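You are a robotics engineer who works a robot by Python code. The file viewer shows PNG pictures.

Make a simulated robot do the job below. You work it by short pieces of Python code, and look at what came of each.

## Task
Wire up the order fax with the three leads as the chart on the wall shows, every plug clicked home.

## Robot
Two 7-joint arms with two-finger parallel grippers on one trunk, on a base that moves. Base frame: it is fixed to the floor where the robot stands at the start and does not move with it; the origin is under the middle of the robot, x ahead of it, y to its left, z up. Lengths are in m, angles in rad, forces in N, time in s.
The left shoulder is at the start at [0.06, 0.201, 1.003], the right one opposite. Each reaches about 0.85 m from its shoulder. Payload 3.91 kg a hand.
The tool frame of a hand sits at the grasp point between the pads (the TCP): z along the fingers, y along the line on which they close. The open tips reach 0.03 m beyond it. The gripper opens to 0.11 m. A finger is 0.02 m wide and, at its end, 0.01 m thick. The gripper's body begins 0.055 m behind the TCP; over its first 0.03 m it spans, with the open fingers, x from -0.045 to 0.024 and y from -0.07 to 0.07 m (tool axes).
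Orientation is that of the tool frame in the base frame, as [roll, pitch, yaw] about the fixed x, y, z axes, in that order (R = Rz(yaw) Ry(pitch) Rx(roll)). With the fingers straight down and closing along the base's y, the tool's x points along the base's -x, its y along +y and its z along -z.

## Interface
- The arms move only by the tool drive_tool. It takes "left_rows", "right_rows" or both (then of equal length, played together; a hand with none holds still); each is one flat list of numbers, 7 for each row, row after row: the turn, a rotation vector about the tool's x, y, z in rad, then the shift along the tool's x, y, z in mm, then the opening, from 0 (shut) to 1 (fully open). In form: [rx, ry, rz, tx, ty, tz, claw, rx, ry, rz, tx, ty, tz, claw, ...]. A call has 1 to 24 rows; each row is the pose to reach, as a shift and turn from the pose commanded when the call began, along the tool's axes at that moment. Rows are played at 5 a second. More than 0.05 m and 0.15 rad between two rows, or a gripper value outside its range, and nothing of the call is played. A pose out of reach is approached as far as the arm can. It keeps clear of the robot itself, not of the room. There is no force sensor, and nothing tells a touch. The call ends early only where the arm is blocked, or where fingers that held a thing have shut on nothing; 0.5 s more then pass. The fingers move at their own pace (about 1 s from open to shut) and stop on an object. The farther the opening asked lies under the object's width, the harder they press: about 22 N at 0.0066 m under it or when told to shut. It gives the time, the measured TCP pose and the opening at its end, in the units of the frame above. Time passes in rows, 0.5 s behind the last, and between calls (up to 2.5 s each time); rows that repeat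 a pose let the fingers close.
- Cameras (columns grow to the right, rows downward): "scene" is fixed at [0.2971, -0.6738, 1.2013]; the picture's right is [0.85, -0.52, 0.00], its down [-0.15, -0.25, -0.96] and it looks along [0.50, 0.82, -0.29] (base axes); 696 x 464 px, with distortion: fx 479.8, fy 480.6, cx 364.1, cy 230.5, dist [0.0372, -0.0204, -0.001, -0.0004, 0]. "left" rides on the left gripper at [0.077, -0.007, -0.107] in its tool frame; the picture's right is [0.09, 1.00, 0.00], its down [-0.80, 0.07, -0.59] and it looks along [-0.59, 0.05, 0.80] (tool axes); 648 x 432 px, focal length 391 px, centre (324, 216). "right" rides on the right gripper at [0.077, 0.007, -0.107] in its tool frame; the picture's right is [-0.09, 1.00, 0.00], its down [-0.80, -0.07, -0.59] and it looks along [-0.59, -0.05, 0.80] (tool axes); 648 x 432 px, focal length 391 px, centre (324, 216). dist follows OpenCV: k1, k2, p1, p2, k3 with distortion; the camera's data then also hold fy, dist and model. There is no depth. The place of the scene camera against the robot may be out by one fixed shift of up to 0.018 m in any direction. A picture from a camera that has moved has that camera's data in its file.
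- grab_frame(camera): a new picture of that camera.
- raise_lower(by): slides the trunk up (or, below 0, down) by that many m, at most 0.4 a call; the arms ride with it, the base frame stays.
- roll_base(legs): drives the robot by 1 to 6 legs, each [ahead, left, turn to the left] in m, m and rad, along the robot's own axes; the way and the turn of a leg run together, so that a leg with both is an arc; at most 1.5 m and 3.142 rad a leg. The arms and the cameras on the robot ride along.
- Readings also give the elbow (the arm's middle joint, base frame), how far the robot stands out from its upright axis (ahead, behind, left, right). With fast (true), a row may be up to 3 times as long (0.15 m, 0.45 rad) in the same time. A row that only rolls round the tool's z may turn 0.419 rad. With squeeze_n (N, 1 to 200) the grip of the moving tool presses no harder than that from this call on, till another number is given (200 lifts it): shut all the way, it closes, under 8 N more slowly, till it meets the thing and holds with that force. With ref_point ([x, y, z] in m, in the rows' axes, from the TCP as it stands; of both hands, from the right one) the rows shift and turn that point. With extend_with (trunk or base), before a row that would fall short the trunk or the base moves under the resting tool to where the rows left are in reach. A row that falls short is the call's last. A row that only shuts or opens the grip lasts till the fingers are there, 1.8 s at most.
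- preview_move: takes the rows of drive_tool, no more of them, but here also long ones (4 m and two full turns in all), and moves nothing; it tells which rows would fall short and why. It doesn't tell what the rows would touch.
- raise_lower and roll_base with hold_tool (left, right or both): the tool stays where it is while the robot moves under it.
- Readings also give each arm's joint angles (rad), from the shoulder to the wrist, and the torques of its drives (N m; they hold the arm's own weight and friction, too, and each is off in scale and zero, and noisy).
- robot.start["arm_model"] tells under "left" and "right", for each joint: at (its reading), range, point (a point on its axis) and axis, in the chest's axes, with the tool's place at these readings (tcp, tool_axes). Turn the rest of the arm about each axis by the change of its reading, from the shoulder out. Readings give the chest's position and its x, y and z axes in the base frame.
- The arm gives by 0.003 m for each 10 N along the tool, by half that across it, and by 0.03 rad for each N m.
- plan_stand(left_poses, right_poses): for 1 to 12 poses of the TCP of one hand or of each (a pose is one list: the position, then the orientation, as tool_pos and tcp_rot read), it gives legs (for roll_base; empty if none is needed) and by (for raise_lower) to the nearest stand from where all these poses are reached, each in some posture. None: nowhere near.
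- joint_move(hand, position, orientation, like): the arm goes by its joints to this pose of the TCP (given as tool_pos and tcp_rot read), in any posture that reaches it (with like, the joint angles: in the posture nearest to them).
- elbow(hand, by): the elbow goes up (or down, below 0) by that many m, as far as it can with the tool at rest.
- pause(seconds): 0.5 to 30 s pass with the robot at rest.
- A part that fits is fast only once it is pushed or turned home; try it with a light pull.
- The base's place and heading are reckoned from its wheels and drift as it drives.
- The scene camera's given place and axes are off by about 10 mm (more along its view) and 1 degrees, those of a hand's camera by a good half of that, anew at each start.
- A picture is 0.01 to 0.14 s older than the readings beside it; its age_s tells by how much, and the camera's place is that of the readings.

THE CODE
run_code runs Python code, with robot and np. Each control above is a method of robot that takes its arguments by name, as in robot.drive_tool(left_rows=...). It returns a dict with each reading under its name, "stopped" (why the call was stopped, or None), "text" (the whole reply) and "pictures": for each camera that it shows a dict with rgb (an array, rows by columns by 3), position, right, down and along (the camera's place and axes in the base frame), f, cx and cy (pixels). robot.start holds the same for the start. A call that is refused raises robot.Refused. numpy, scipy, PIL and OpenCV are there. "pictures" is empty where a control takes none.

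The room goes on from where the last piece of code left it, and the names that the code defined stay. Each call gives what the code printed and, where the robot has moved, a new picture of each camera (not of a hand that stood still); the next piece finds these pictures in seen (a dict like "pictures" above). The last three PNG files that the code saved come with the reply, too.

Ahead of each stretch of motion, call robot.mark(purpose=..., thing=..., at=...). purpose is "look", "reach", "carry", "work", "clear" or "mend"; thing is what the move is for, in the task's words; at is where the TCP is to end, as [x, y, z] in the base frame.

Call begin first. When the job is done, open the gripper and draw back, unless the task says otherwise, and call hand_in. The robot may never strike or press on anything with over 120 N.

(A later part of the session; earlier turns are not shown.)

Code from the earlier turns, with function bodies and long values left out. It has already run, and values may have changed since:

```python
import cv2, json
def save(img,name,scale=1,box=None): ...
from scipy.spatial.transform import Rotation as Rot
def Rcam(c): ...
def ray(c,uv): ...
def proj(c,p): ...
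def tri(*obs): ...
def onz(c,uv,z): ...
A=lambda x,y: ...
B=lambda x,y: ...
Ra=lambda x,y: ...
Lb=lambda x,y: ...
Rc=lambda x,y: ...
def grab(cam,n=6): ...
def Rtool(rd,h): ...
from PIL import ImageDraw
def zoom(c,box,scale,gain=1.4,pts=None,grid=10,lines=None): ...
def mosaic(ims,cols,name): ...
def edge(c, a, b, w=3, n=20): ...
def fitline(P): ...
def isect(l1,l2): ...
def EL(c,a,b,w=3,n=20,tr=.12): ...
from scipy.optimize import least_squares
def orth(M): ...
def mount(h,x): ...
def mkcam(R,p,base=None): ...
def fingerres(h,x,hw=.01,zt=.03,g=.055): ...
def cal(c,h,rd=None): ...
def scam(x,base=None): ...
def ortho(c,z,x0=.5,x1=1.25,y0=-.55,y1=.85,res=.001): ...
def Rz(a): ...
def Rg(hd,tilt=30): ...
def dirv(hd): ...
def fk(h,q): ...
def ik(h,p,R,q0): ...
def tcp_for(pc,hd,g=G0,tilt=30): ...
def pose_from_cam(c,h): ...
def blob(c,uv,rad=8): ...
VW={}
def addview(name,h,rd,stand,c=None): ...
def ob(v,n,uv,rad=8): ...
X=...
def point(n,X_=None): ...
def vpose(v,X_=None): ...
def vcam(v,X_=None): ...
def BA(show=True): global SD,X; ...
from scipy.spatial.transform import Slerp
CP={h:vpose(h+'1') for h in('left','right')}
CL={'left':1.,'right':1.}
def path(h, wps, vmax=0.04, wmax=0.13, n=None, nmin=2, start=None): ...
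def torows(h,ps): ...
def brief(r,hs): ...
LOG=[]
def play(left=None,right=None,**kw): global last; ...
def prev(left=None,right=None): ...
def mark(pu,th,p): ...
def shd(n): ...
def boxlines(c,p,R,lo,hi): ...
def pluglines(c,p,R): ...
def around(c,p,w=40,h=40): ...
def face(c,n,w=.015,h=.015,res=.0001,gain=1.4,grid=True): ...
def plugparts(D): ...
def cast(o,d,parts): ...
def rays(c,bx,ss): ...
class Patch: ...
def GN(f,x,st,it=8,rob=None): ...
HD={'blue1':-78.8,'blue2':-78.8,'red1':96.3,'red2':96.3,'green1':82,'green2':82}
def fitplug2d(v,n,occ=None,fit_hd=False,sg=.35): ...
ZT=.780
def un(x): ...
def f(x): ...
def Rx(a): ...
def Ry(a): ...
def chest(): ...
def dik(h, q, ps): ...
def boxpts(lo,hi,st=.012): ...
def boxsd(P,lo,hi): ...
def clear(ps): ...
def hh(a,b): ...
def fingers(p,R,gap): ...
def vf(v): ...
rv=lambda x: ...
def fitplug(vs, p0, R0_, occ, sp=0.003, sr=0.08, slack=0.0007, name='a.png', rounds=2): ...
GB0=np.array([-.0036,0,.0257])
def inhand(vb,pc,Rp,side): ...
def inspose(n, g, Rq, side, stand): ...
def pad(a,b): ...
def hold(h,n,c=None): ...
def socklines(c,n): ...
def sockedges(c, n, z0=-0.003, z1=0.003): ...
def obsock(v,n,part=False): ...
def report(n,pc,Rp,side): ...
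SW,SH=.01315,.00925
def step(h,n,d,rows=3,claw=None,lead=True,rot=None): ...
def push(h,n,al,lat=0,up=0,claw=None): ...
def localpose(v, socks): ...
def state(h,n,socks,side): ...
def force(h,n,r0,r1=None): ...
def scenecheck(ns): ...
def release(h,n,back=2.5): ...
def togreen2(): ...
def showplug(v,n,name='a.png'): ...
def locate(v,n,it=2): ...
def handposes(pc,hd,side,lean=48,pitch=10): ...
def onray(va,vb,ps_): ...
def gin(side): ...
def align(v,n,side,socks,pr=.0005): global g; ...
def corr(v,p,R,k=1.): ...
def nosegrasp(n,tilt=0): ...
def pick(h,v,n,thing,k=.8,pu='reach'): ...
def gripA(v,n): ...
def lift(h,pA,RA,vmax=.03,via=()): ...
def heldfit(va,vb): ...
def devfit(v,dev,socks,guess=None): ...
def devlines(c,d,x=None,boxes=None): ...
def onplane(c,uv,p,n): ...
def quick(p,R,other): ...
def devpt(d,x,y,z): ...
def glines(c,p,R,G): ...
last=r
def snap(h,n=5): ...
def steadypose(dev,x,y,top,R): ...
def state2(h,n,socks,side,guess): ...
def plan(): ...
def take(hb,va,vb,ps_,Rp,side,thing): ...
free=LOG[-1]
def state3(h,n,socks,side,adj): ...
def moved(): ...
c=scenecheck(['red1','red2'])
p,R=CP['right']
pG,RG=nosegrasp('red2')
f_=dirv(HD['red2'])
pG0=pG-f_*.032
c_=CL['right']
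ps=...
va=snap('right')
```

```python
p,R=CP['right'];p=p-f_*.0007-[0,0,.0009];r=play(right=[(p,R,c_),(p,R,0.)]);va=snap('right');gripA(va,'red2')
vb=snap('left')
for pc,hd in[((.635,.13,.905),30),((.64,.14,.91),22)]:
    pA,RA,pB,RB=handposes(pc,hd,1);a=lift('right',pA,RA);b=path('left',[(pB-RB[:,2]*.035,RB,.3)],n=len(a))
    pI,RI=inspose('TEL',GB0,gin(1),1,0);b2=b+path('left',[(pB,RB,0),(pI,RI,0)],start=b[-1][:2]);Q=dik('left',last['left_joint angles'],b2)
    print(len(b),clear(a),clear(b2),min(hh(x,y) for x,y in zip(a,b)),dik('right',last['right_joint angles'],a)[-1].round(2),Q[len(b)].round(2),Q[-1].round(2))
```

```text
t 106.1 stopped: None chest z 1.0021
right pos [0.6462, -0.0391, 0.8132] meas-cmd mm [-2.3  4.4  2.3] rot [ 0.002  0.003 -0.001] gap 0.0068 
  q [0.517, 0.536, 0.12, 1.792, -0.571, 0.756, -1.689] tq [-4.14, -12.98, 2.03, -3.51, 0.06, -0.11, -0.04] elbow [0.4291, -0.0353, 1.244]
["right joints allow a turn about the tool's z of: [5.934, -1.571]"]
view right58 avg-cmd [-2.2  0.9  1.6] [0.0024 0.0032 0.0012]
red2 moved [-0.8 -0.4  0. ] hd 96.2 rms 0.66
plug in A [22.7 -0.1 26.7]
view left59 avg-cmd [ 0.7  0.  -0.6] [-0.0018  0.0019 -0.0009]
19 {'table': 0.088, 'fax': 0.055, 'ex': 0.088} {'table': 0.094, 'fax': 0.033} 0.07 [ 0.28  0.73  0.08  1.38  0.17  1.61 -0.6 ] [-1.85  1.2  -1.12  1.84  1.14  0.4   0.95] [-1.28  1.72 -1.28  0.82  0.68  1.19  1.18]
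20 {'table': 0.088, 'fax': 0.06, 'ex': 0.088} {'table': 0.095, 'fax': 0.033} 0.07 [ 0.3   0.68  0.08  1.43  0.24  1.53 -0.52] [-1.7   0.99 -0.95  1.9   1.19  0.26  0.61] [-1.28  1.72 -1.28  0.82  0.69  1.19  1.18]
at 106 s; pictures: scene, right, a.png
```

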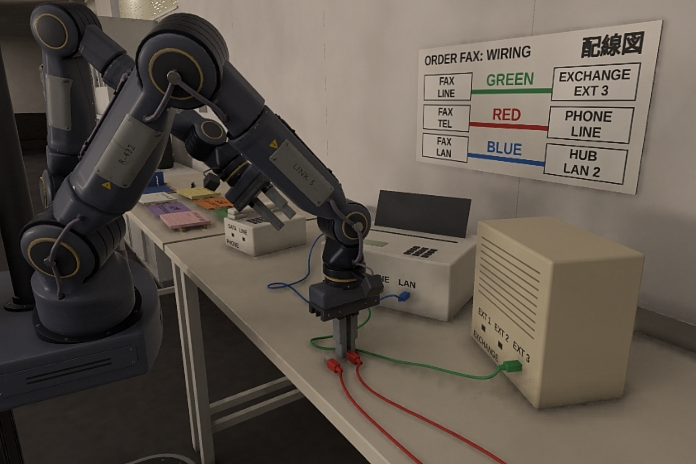

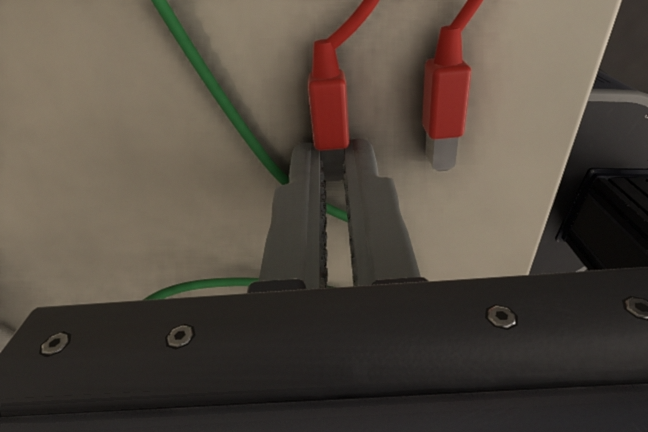

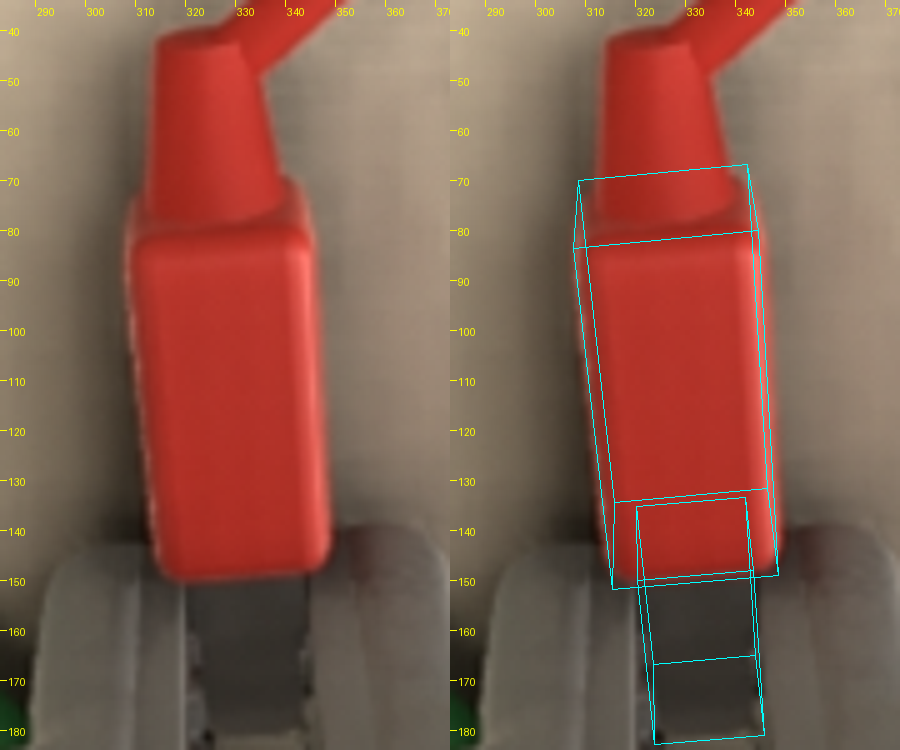

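```python
CP['right']=(CP['right'][0]+[-.002,.0007,.001],CP['right'][1])
pA,RA,pB,RB=handposes((.675,.13,.925),20,1,45);a=lift('right',pA,RA);b=path('left',[(pB-RB[:,2]*.035,RB,.3)],n=len(a))
print(len(b),clear(a),clear(b),min(hh(x,y) for x,y in zip(a,b)));assert min(clear(a).values())>.025;prev(left=b,right=a)
mark('carry','plug of the red lead',pA)
r=play(left=b,right=a);va=snap('right');vb=snap('left')
if not r['stopped']: ps_,Rp=heldfit(va,vb)
```

```text
20 {'table': 0.089, 'fax': 0.058, 'ex': 0.082} {} 0.07
every row is in reach
t 110.7 stopped: None chest z 1.0023
left pos [0.6388, 0.1586, 0.9675] meas-cmd mm [1.2 4.  1.3] rot [ 0.005 -0.001 -0.002] gap 0.0341 
  q [-1.557, 0.923, -0.874, 1.847, 1.218, 0.218, 0.471] tq [-2.59, -10.95, -3.33, -5.99, 0.05, -0.46, 0.16] elbow [0.2887, 0.362, 1.2889]
right pos [0.7062, 0.1273, 0.9392] meas-cmd mm [-0.1  5.5  0.2] rot [ 0.    -0.003  0.002] gap 0.0068 
  q [0.253, 0.721, 0.077, 1.281, 0.222, 1.587, -0.447] tq [-5.43, -14.76, 2.35, -4.78, 0.68, 0.44, -0.04] elbow [0.4992, 0.0015, 1.2226]
["left joints allow a turn about the tool's z of: [5.76, 0.0]", "right joints allow a turn about the tool's z of: [3.84, -3.491]"]
view right60 avg-cmd [-1.   1.7 -0.3] [ 0.0002 -0.003   0.0035]
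view left61 avg-cmd [0.4 0.1 0.6] [ 0.0067 -0.0018 -0.0009]
fit dp [ 0.36 -0.62 -0.33] drot deg [ 0.3 -1.4  0.3] slack [ 0.55 -0.43 -2.08 -0.08] sd [0.1  0.18 0.13] [0.2 0.2 0.1] rms 0.81
at 111 s; pictures: scene, right, left, a.png
```

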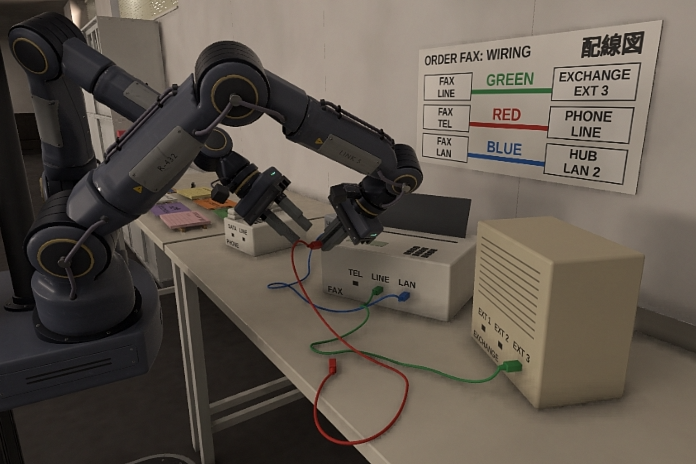

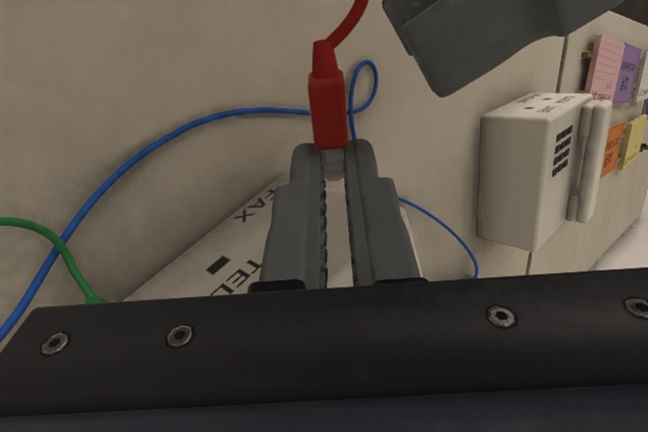

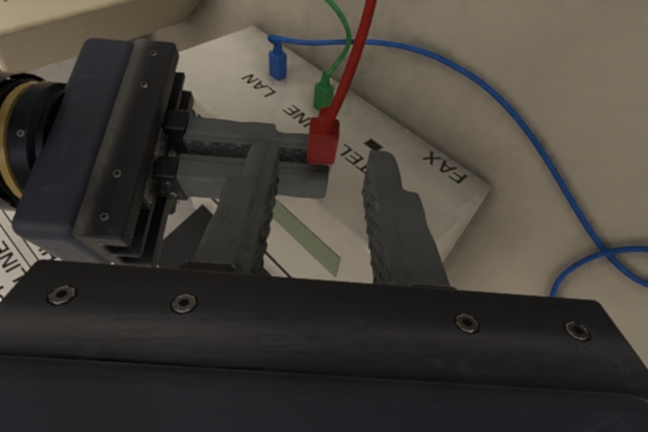

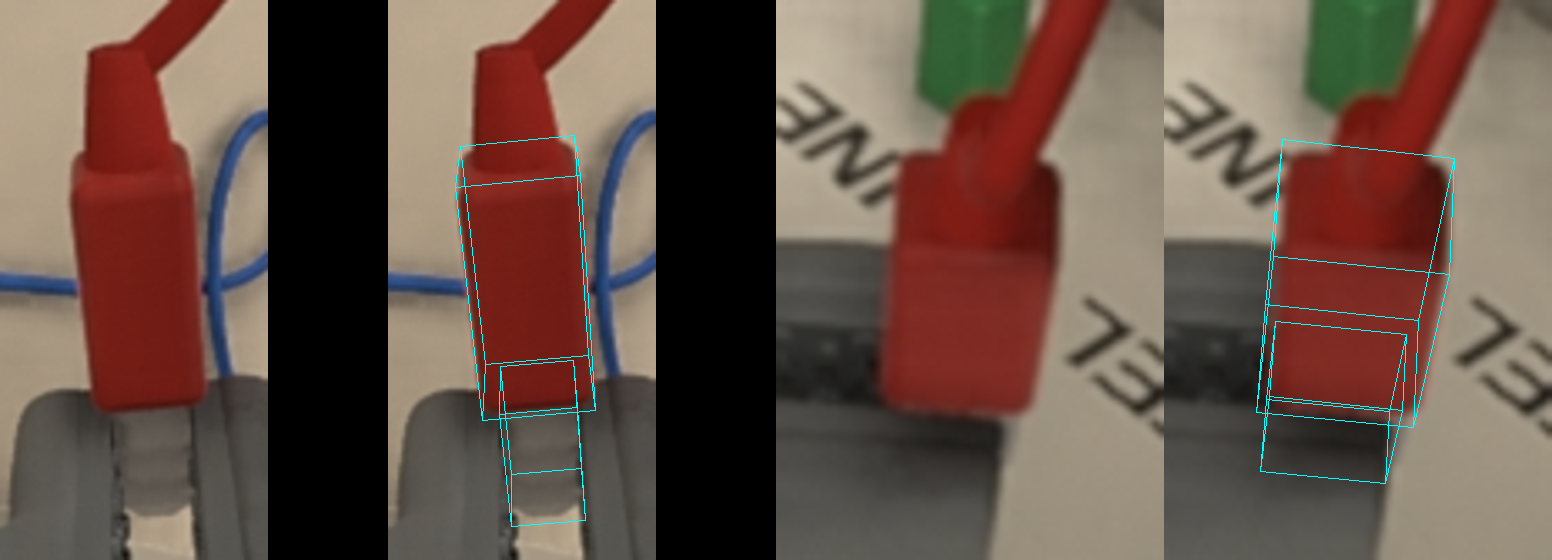

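```python
pc=onray(va,vb,ps_);RB=Rp@Rx(-90)@Rg(0,30);pI,RI=inspose('TEL',GB0,gin(1),1,-.018);prev(left=[(pc-RB@GB0,RB,.24)])
pc=take('left',va,vb,ps_,Rp,1,'plug of the red lead');va=snap('right');vb=snap('left')
ps_,Rp2=fitplug([va,vb],pc,Rp,vf(va)+vf(vb),sp=.0003,sr=.005)
g,Rq=inhand(vb,onray(va,vb,ps_),Rp2,1);Rq=gin(1)
c=scam(X['scene'],grab('scene'));ortho(c,ZT+.002,.5,.8,-.36,.1,.0005).save('b.png')
```

```text
tri gap [0.0001, 0.0001]
every row is in reach
tri gap [0.0001, 0.0001]
in A [24.2625 -0.2434 23.1142]
t 113.0 stopped: None chest z 1.0023
left pos [0.6587, 0.1426, 0.9421] meas-cmd mm [1.5 3.6 0. ] rot [0.007 0.003 0.005] gap 0.0133 
  q [-1.429, 0.967, -0.735, 1.778, 1.274, 0.126, 0.372] tq [-3.42, -12.89, -2.73, -6.04, 0.04, -0.48, 0.07] elbow [0.325, 0.3566, 1.2783]
["left joints allow a turn about the tool's z of: [5.934, -2.793]"]
view right62 avg-cmd [-0.8  1.5 -0.3] [ 0.0006 -0.0042  0.0026]
view left63 avg-cmd [ 1.2  0.2 -0.5] [0.0077 0.0024 0.0062]
fit dp [-0.4  -0.25  0.31] drot deg [ 0.1 -0.2 -0.2] slack [-0.16  0.94  0.48 -0.36] sd [0.13 0.18 0.15] [0.3 0.2 0.2] rms 0.69
tri gap [0.0004, 0.0004]
in hand [-2.8761 -0.6677 25.0476] [-0.3284 -0.4986 -0.5031]
at 113 s; pictures: scene, left, a.png, b.png
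```

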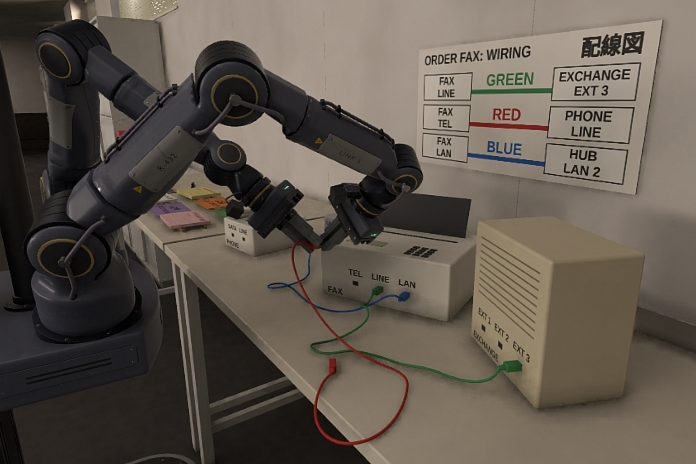

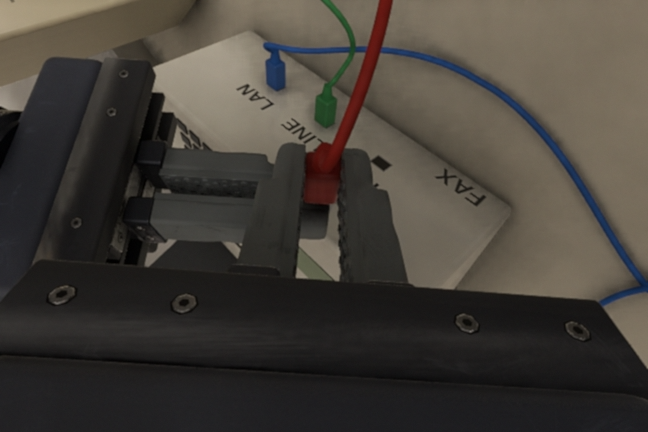

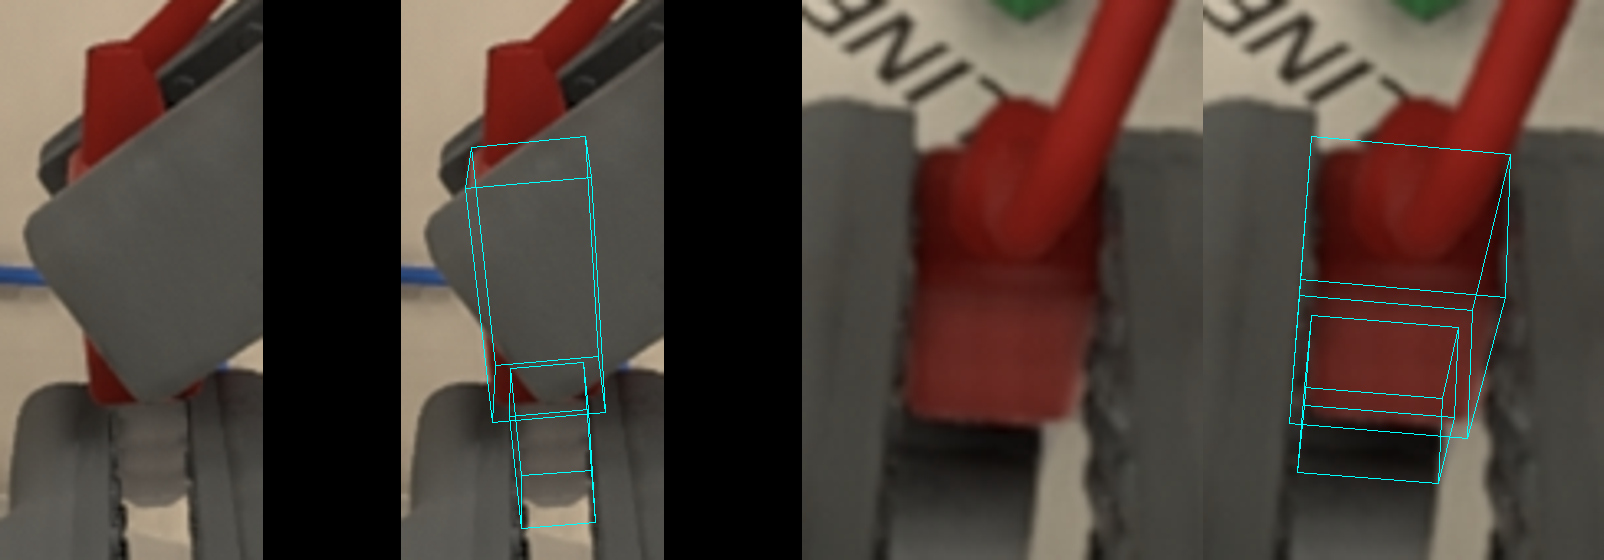

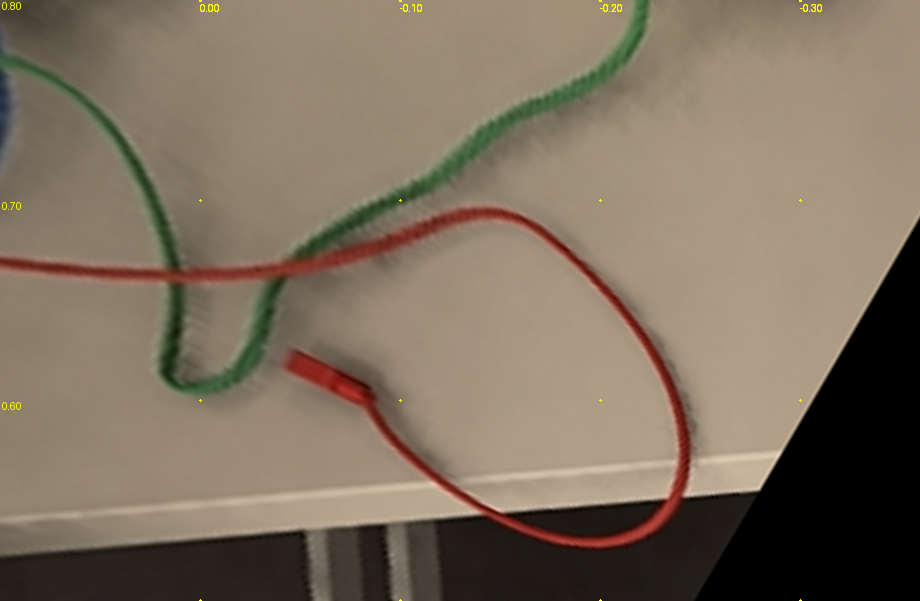

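```python
g[1]=0.;n='TEL';pI,RI=inspose(n,g,Rq,1,.006);d=dirv(shd(n))
pa,Ra_=CP['right'];CL['right']=.25
a=path('right',[(pa-Ra_[:,2]*.04+Rp[:,0]*.004,Ra_,.26),(np.array([.665,-.12,.93]),Rg(58,0),.24)])
pb,Rb=CP['left'];Sl=Slerp([0,1],Rot.from_matrix([Rb,RI]))
b=hold('left',4)+path('left',[(pI-d*.028+[0,0,.04],Sl(.9).as_matrix(),0),(pI-d*.014+[0,0,.003],RI,0),(pI-d*.005,RI,0)],vmax=.03)+[(pI,RI,0)]
a,b=pad(a,b);print(len(a),clear(a),clear(b),min(hh(x,y) for x,y in zip(a,b)));assert min(clear(b).values())>.015
prev(left=b+[(pI+d*.025,RI,0)],right=a+a[-1:])
```

```text
14 {'fax': 0.067, 'ex': 0.081} {'table': 0.095, 'fax': 0.038} 0.052
every row is in reach
at 113 s; pictures: scene
```

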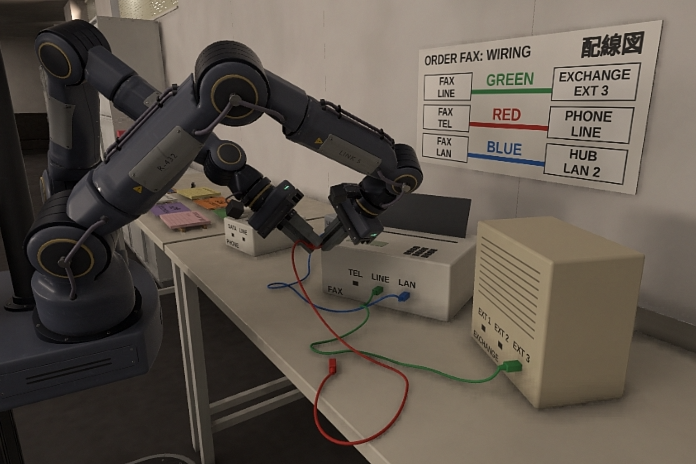

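```python
mark('carry','plug of the red lead to FAX TEL',pI)
r=play(right=hold('right',1,.25));assert r['right_finger_gap']>.02
r=play(left=b,right=a);vb=snap('left');va=snap('right')
c=vcam(vb);pb,Rb=vpose(vb);zoom(c,(160,110,500,290),4,2,lines=socklines(c,'TEL')+socklines(c,'LINE')+pluglines(c,pb+Rb@g,Rb@Rq),grid=20).save('a.png')
```

```text
t 114.0 stopped: None chest z 1.0023
right pos [0.7048, 0.1281, 0.9389] meas-cmd mm [-1.5  6.3 -0.1] rot [ 0.001 -0.002  0.001] gap 0.027 
  q [0.255, 0.717, 0.077, 1.285, 0.222, 1.585, -0.449] tq [-5.48, -14.47, 2.25, -4.71, 0.65, 0.42, -0.01] elbow [0.4958, 0.0036, 1.2228]
["right joints allow a turn about the tool's z of: [3.84, -3.491]"]
t 117.0 stopped: None chest z 1.0007
left pos [0.7297, 0.1243, 0.8415] meas-cmd mm [-0.3  4.2  0.7] rot [ 0.003 -0.001  0.   ] gap 0.0132 
  q [-1.299, 1.693, -1.23, 0.86, 0.623, 1.161, 1.192] tq [-4.21, -19.85, -5.05, -3.12, -0.55, -0.19, 0.09] elbow [0.3748, 0.231, 1.071]
right pos [0.6636, -0.1168, 0.9307] meas-cmd mm [-1.4  3.2  0.7] rot [ 0.006 -0.    -0.003] gap 0.027 
  q [0.492, 0.4, 0.021, 1.484, -0.351, 1.119, -1.36] tq [-3.9, -12.51, 1.59, -5.52, 0.04, -0.07, -0.02] elbow [0.3969, -0.0207, 1.2732]
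["left joints allow a turn about the tool's z of: [4.712, -0.524]", "right joints allow a turn about the tool's z of: [1.745, -1.745]"]
view left64 avg-cmd [0.  0.5 0.4] [ 0.0033 -0.0015  0.0009]
view right65 avg-cmd [-2.  -0.7 -0.6] [ 0.0054 -0.0012 -0.0002]
at 117 s; pictures: scene, right, left, a.png
```

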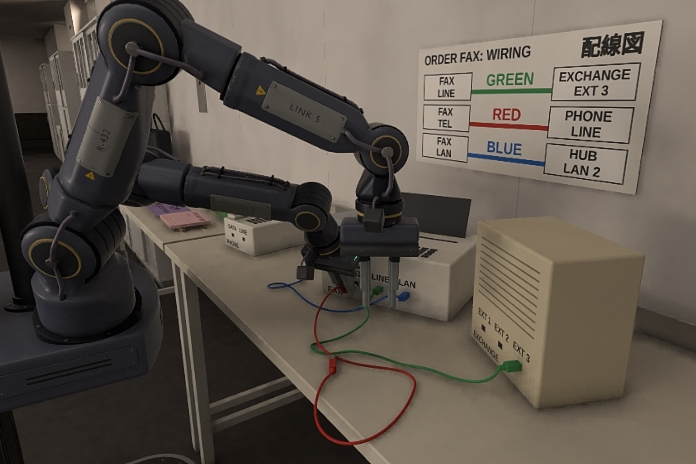

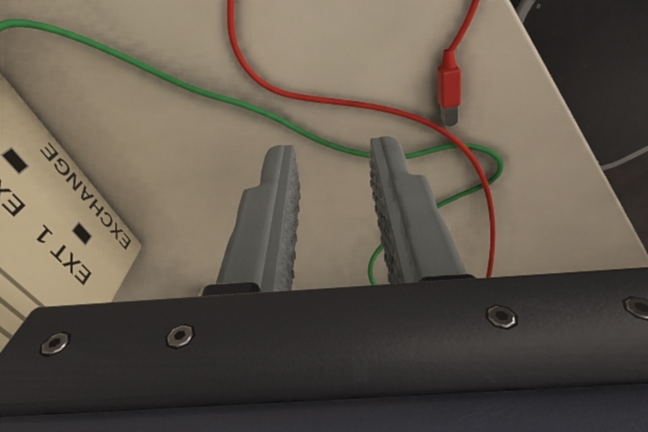

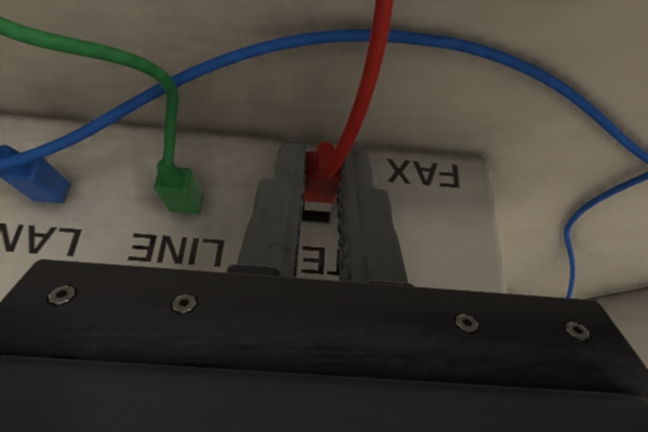

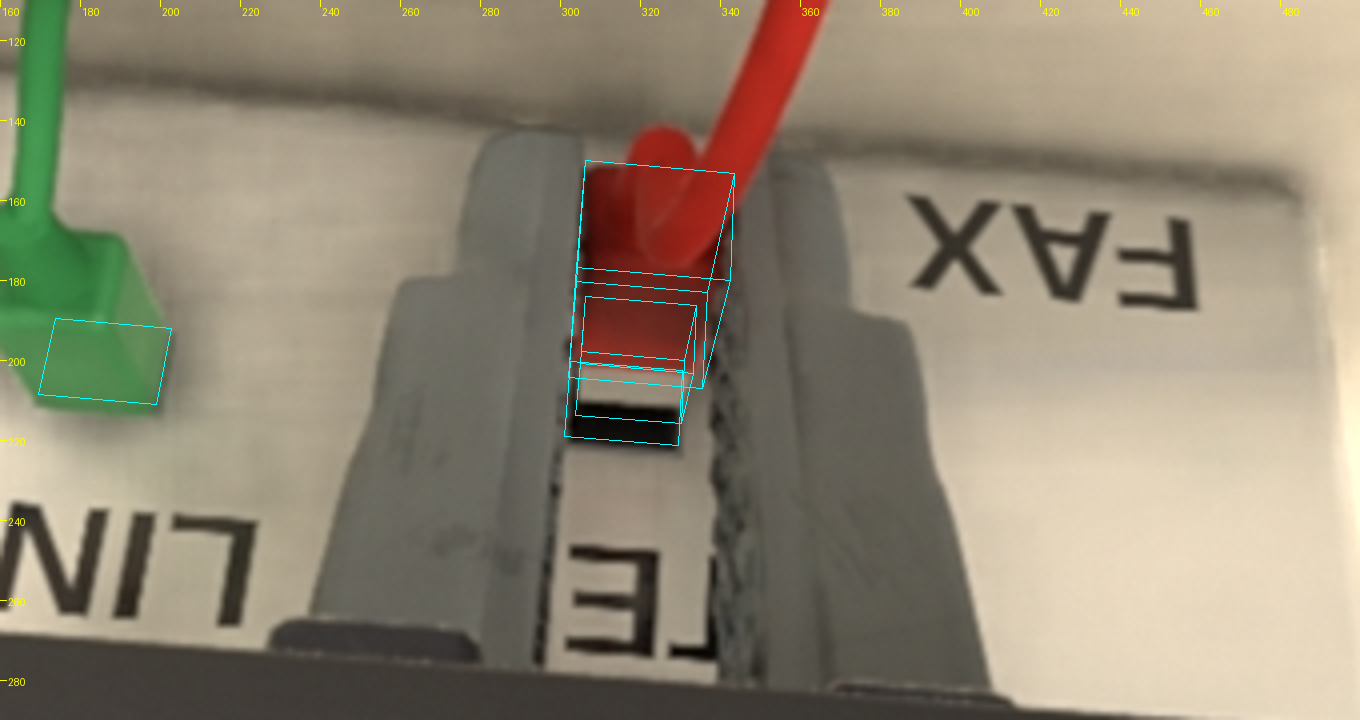

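```python
SH_=SH;SH=.0087;obsock(vb,'TEL',True);SH=SH_
ob(va,'EXT1',(81.5,234),16);ob(va,'EXT2',(14.5,160),14)
pb,Rb=vpose(vb);ps_,Rp=fitplug([vb],pb+Rb@g,Rb@Rq,vf(vb),sp=[.001,.001,.0002],sr=[.003,.003,.05],slack=.00002);inhand(vb,ps_[0],Rp,1)
align(vb,'TEL',1,[]);free=LOG[-1]
```

```text
left64 TEL off y,z 0.24 1.21 size 12.76 8.47
fit dp [ 0.64 -0.98  0.06] drot deg [-0.   0.1 -0.2] slack [ 0. -0.] sd [0.16 0.1  0.08] [0.2 0.1 0.2] rms 0.64
in hand [-2.9352 -0.0559 26.2157] [-0.042   0.0737 -0.151 ]
sp [0.0597] [0.0001]
zs [0.8207] [0.0003]
fax [0.7993 0.0909 0.516 ] [0.0003 0.0003 0.0021]
vleft64 [-0.0003  0.0005 -0.     -0.0003 -0.0002 -0.0008] [0.0018 0.0018 0.0018 0.0004 0.0004 0.0003]
chi2 63.948927601533555 89
fit dp [ 0.   -0.68  0.04] drot deg [-0.   0.1 -0.1] slack [-0. -0.] sd [0.03 0.06 0.08] [0.2 0.1 0.1] rms 0.65
g [-2.5387 -0.0359 25.6372]
tip vs socket (along,left,up) mm [-6.23  0.18 -1.05] rot deg [ 0.12 -0.14  0.13]
at 117 s; pictures: a.png, b.png
```

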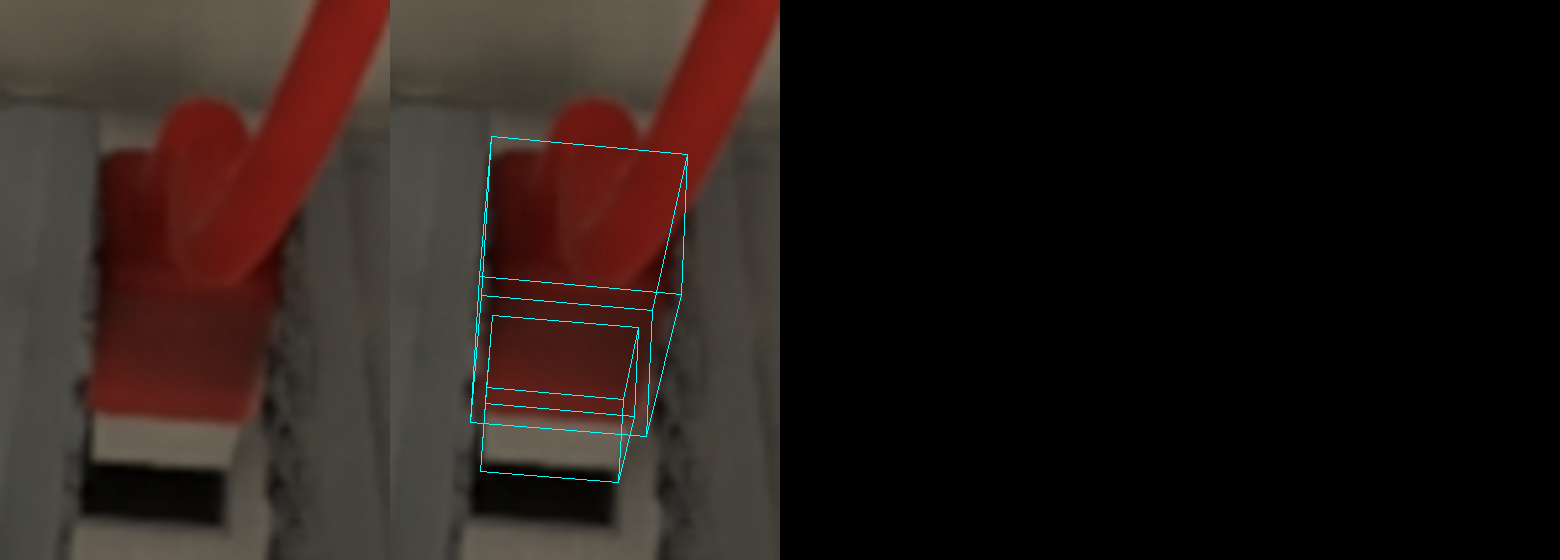

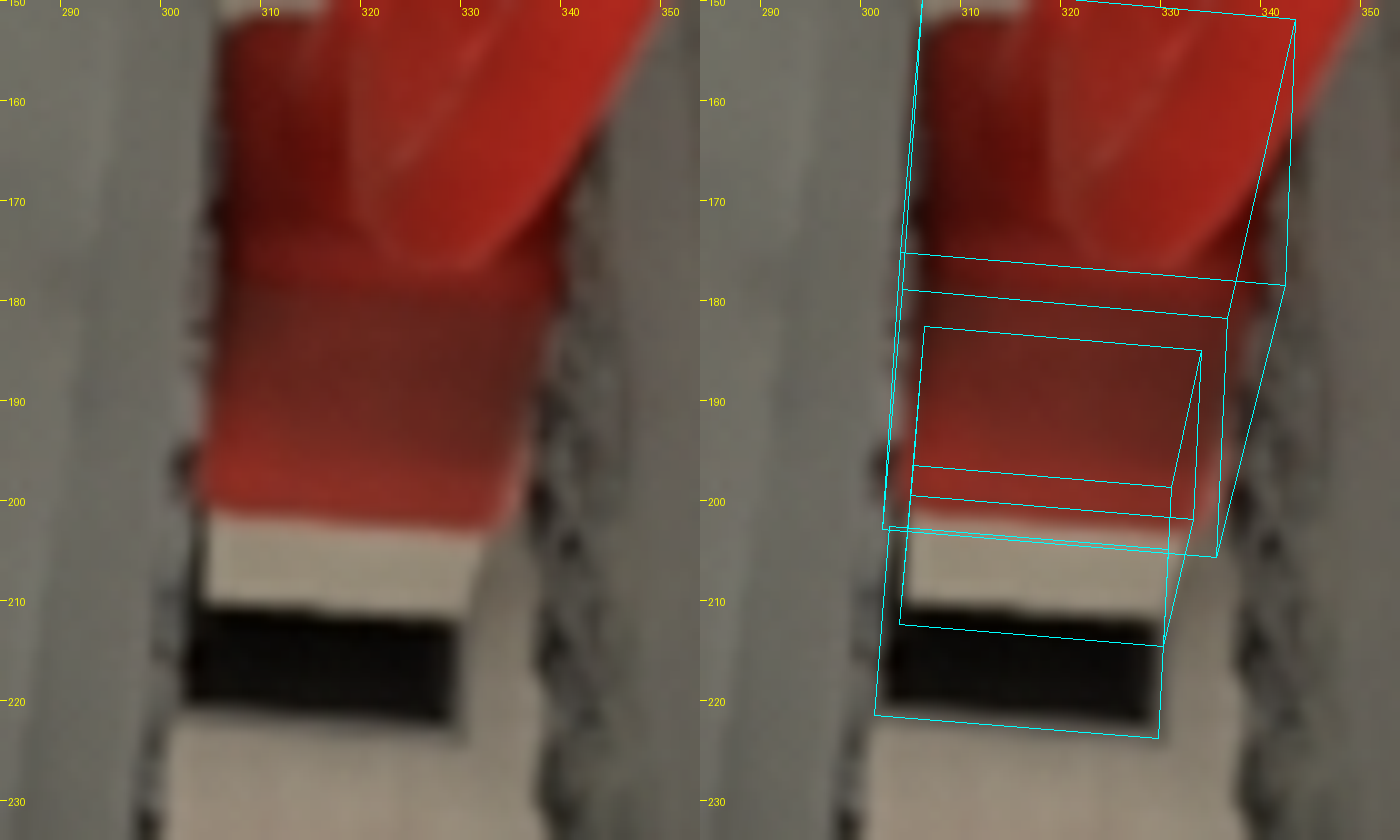

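```python
g=np.array([-.0027,.00015,.0259])
mark('work','plug of the red lead into FAX TEL',inspose('TEL',g,Rq,1,-.0135)[0]);adj=X['v'+vb].copy()
def state4(h,n,side,adj):
    v=snap(h);X['v'+v]=adj.copy();c=vcam(v);pb,Rb=vpose(v);report(n,pb+Rb@g,Rb@Rq,side)
    bx=around(c,pb+Rb@g+(Rb@Rq)[:,0]*.012,35,42)
    mosaic([zoom(c,bx,10,2.2),zoom(c,bx,10,2.2,lines=socklines(c,n)+pluglines(c,pb+Rb@g,Rb@Rq))],2,'b.png');return v
r=push('left','TEL',[2.2,4.5],-.5,.7);vb=state4('left','TEL',1,adj);free=LOG[-1]
```

```text
t 117.7 stopped: None chest z 1.0007
left pos [0.7351, 0.1272, 0.8411] meas-cmd mm [ 1.   5.3 -0.4] rot [ 0.002 -0.001 -0.   ] gap 0.0132 
  q [-1.288, 1.691, -1.23, 0.855, 0.621, 1.159, 1.187] tq [-4.57, -19.75, -4.8, -2.81, -0.46, -0.28, 0.06] elbow [0.3778, 0.2304, 1.0731]
["left joints allow a turn about the tool's z of: [4.712, -0.698]"]
view left66 avg-cmd [ 0.6  1.1 -1.1] [ 0.0028 -0.0021  0.0008]
tip vs socket (along,left,up) mm [-0.36  0.36 -2.01] rot deg [ 0.08 -0.15  0.09]
at 118 s; pictures: scene, left, b.png
```

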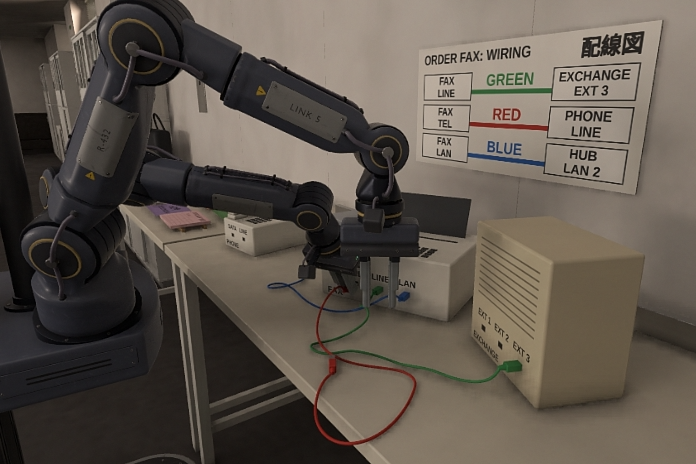

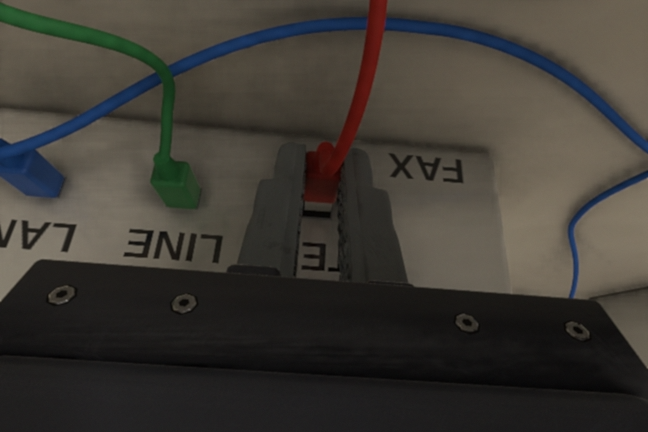

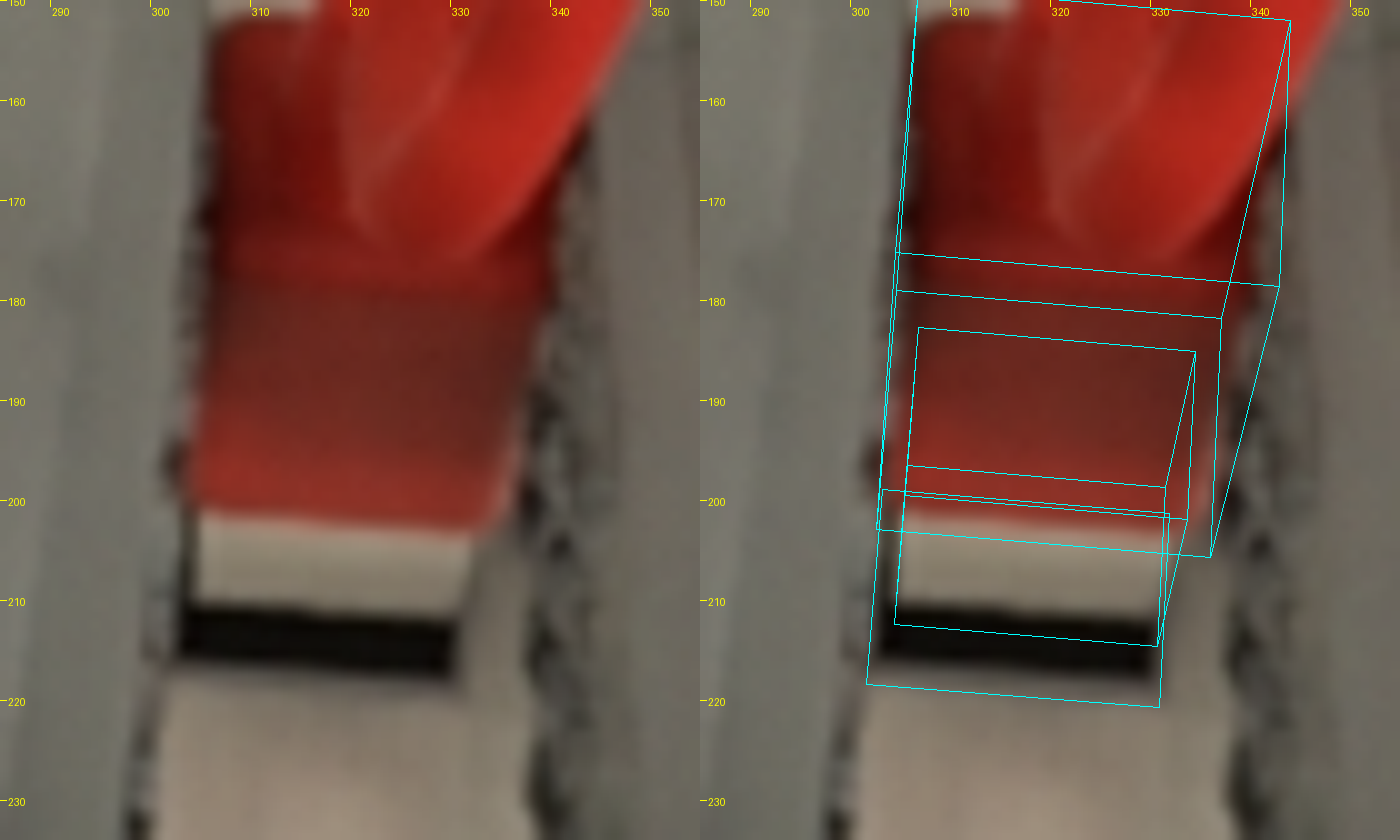

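```python
def rect(c,dev,y0,z0,w,h,res=.0002):
    U,Z=np.meshgrid(np.arange(y0+w,y0-w,-res),np.arange(z0+h,z0-h,-res));P=devpt(dev,0,0,0)+np.stack([0*U.ravel(),U.ravel(),Z.ravel()],1)@Rz(X[dev][2]).T
    uv=proj(c,P).reshape(*U.shape,2).astype(np.float32)-.5;return cv2.remap(c['rgb'].mean(2).astype(np.float32),uv[...,0],uv[...,1],cv2.INTER_CUBIC)
def textobs(v,ref,dev,y0,z0,w,h,m=.005):
    T=rect(vcam(ref),dev,y0,z0,w,h);I=rect(vcam(v),dev,y0,z0,w+m,h+m);S_=cv2.matchTemplate(I,T,cv2.TM_CCOEFF_NORMED);j,i=np.unravel_index(S_.argmax(),S_.shape)
    sub=lambda a,b,c_:(a-c_)/(2*(a-2*b+c_));dy=m-(i+sub(*S_[j,i-1:i+2]))*.0002;dz=m-(j+sub(*S_[j-1:j+2,i]))*.0002;print(ref,y0,'dy,dz',round(dy*1000,2),round(dz*1000,2),S_.max().round(2))
    return devpt(dev,0,y0,z0),proj(vcam(v),devpt(dev,0,y0+dy,z0+dz))
def textpose(v,specs):
    O=[textobs(v,*s_) for s_ in specs]
    def f(x):
        Y=dict(X);Y['v'+v]=x;c=vcam(v,Y);return np.concatenate([(proj(c,p)-uv)/.3 for p,uv in O]+[x/np.r_[[.0018]*3,[.001]*3]])
    X['v'+v]=least_squares(f,X['v'+v]+1e-4,method='lm').x;print(X['v'+v],(f(X['v'+v])**2).sum().round(1))
c=vcam(vb);loc=lambda uv:(Rz(X['fax'][2]).T@(onplane(c,uv,point('TEL'),dirv(shd('TEL')))-devpt('fax',0,0,0))).round(4)
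a1,a2,a3=loc((425,169)),loc((175,247)),loc((45,235));print(a1,a2,a3)
SP=[('right20','fax',a1[1],a1[2],.019,.008),('left9','fax',a2[1]+.004,a2[2],.017,.006),('right20','fax',a3[1],a3[2],.008,.007)]
for v in('left64',vb):
    textpose(v,SP);pb,Rb=vpose(v);report('TEL',pb+Rb@g,Rb@Rq,1)
```

```text
[-0.      0.1109  0.0142] [0.     0.0008 0.0633] [ 0.     -0.0526  0.0624]
right20 0.1109 dy,dz 0.08 -0.19 0.99
left9 0.0048000000000000004 dy,dz 0.23 0.06 0.95
right20 -0.0526 dy,dz 0.11 0.14 0.97
[ 0.0012  0.0008 -0.     -0.0002 -0.0003 -0.0008] 2.0
tip vs socket (along,left,up) mm [-5.9   0.24 -1.17] rot deg [ 0.21 -0.16  0.13]
right20 0.1109 dy,dz -0.29 -0.65 0.98
left9 0.0048000000000000004 dy,dz 0.51 -0.69 0.93
right20 -0.0526 dy,dz 0.61 -0.62 0.98
[ 0.0012  0.0007  0.0003 -0.0009 -0.0007  0.0002] 3.6
tip vs socket (along,left,up) mm [-1.14  0.24 -0.97] rot deg [ 0.16 -0.18  0.1 ]
at 118 s; pictures: none, as the robot has not moved
```

```python
adj=X['v'+vb].copy()
r=push('left','TEL',[.5,2.5,7,11,15,19],-.3,.9);force('left','TEL',free);vb=state4('left','TEL',1,adj);c=moved()
textpose(vb,SP[:2]);pb,Rb=vpose(vb);report('TEL',pb+Rb@g,Rb@Rq,1)
```

```text
t 119.3 stopped: None chest z 1.0008
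left pos [0.7459, 0.1324, 0.8425] meas-cmd mm [-4.9  1.4  0.1] rot [0.    0.008 0.002] gap 0.0132 
  q [-1.246, 1.684, -1.229, 0.824, 0.614, 1.168, 1.173] tq [1.36, -19.28, -7.85, -2.0, -2.0, -1.83, 0.06] elbow [0.3937, 0.233, 1.0757]
["left joints allow a turn about the tool's z of: [4.538, -1.92]"]
force (along,left,up) N [12.  -3.5 -2. ]
view left67 avg-cmd [-4.6 -2.3  0.2] [0.0011 0.0076 0.0039]
tip vs socket (along,left,up) mm [11.45 -0.29  0.89] rot deg [0.35 0.35 0.28]
fax [0.15 0.01] phone [ 0.   -0.11] ex [0.04 0.01] 
right20 0.1109 dy,dz 0.15 -0.51 0.99
left9 0.0048000000000000004 dy,dz 0.0 -0.54 0.94
[ 0.0002  0.0001 -0.     -0.0007 -0.0006  0.0006] 1.5
tip vs socket (along,left,up) mm [11.66 -0.36  1.3 ] rot deg [0.29 0.35 0.26]
at 119 s; pictures: scene, left, b.png
```

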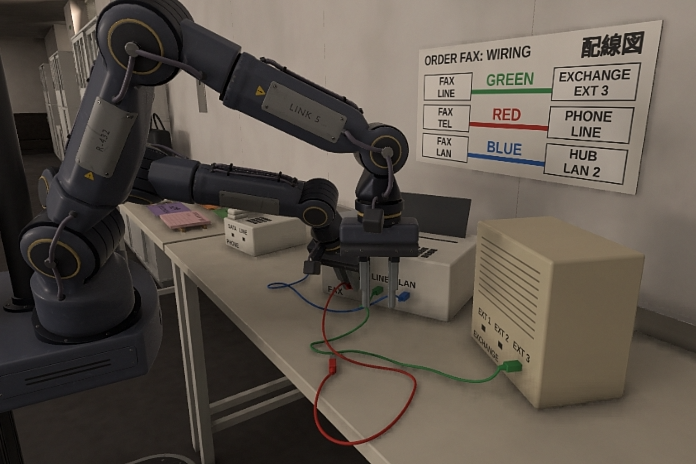

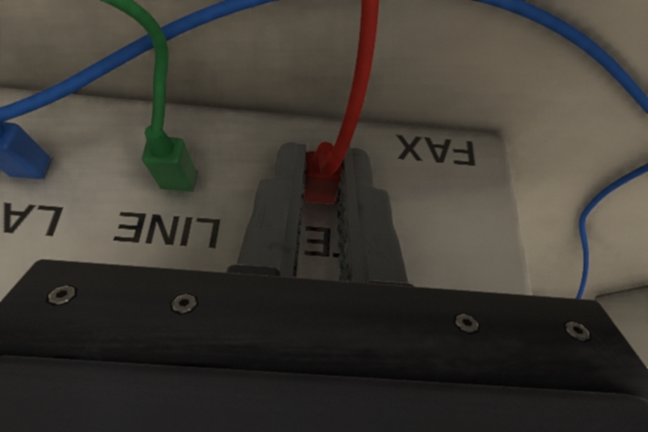

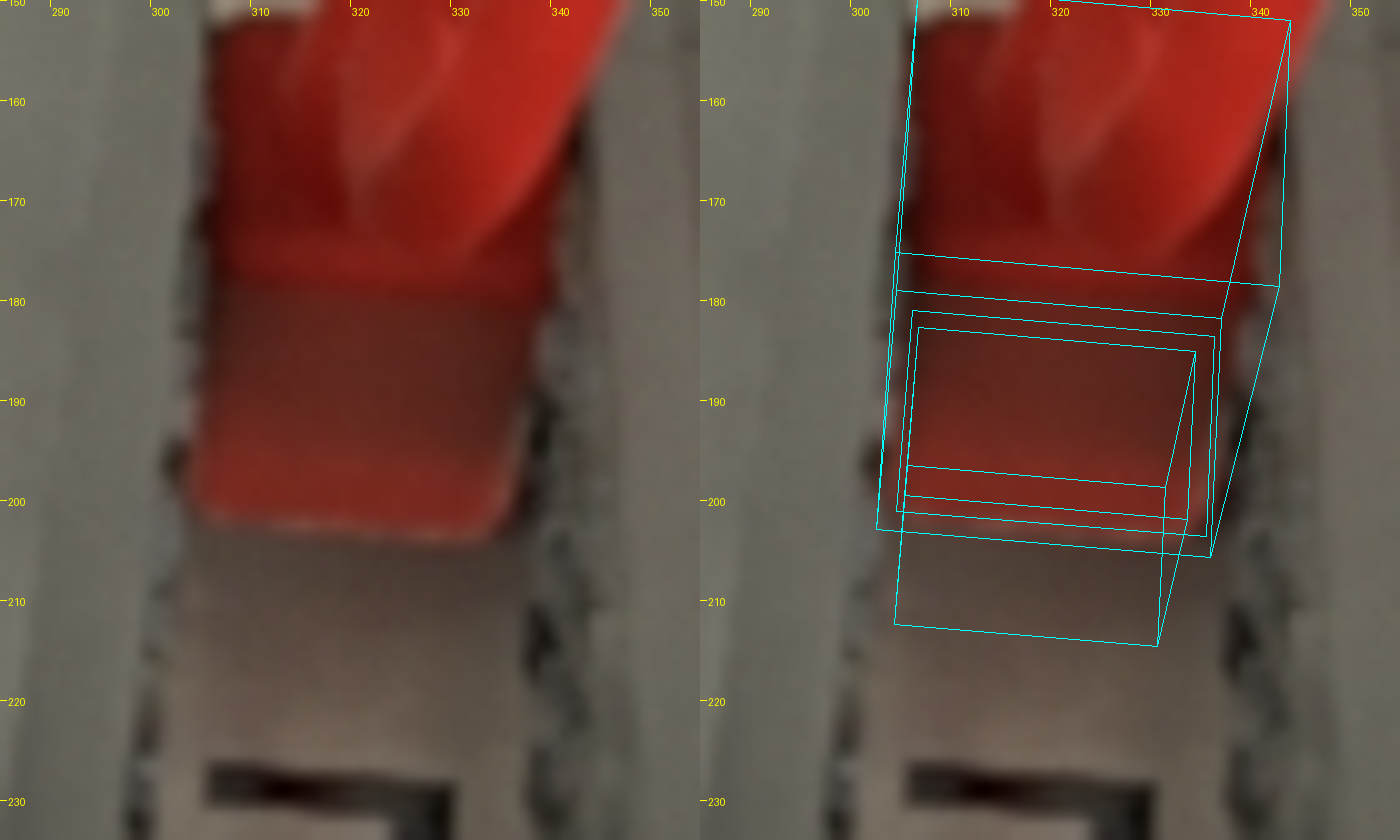

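```python
r=push('left','TEL',[-4.5,-9]);force('left','TEL',free);vb=state4('left','TEL',1,adj)
va=snap('right');c=vcam(va);X['red1']=onz(c,(450,86),X['zp'][0])[:2];HD['red1']=62;locate(va,'red1',3);showplug(va,'red1');print(point('red1'))
im=ortho(c,ZT+.002,.56,.70,-.12,.04,.00015);dr=ImageDraw.Draw(im);pG,RG=nosegrasp('red1')
for sy in(1,-1):
    Q=np.array([pG+RG@[x,sy*y,0] for x,y in((.0095,.01),(-.0095,.01),(-.0095,.02),(.0095,.02))]);dr.polygon([((.04-q[1])/.00015,(.70-q[0])/.00015) for q in Q],outline=(0,255,255))
im.save('c.png')
```

```text
t 120.0 stopped: None chest z 1.0009
left pos [0.7457, 0.1331, 0.8429] meas-cmd mm [2.7 6.5 0.5] rot [ 0.006 -0.008  0.001] gap 0.0132 
  q [-1.264, 1.688, -1.23, 0.84, 0.607, 1.154, 1.182] tq [-7.52, -17.97, -2.87, -3.78, 0.54, 0.59, 0.17] elbow [0.3887, 0.2347, 1.0756]
["left joints allow a turn about the tool's z of: [4.538, -1.222]"]
force (along,left,up) N [-6.4  1.5 -1. ]
view left68 avg-cmd [2.  2.8 0.1] [ 0.007  -0.0082  0.0024]
tip vs socket (along,left,up) mm [11.05  0.84  1.39] rot deg [ 0.2  -0.6   0.19]
view right69 avg-cmd [-0.2 -0.8 -0.7] [ 0.0042 -0.0006  0.0004]
red1 moved [-0.5 -1.8  0. ] hd 63.8 rms 0.6
[ 0.6083 -0.0704  0.7859]
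at 120 s; pictures: scene, b.png, a.png, c.png
```

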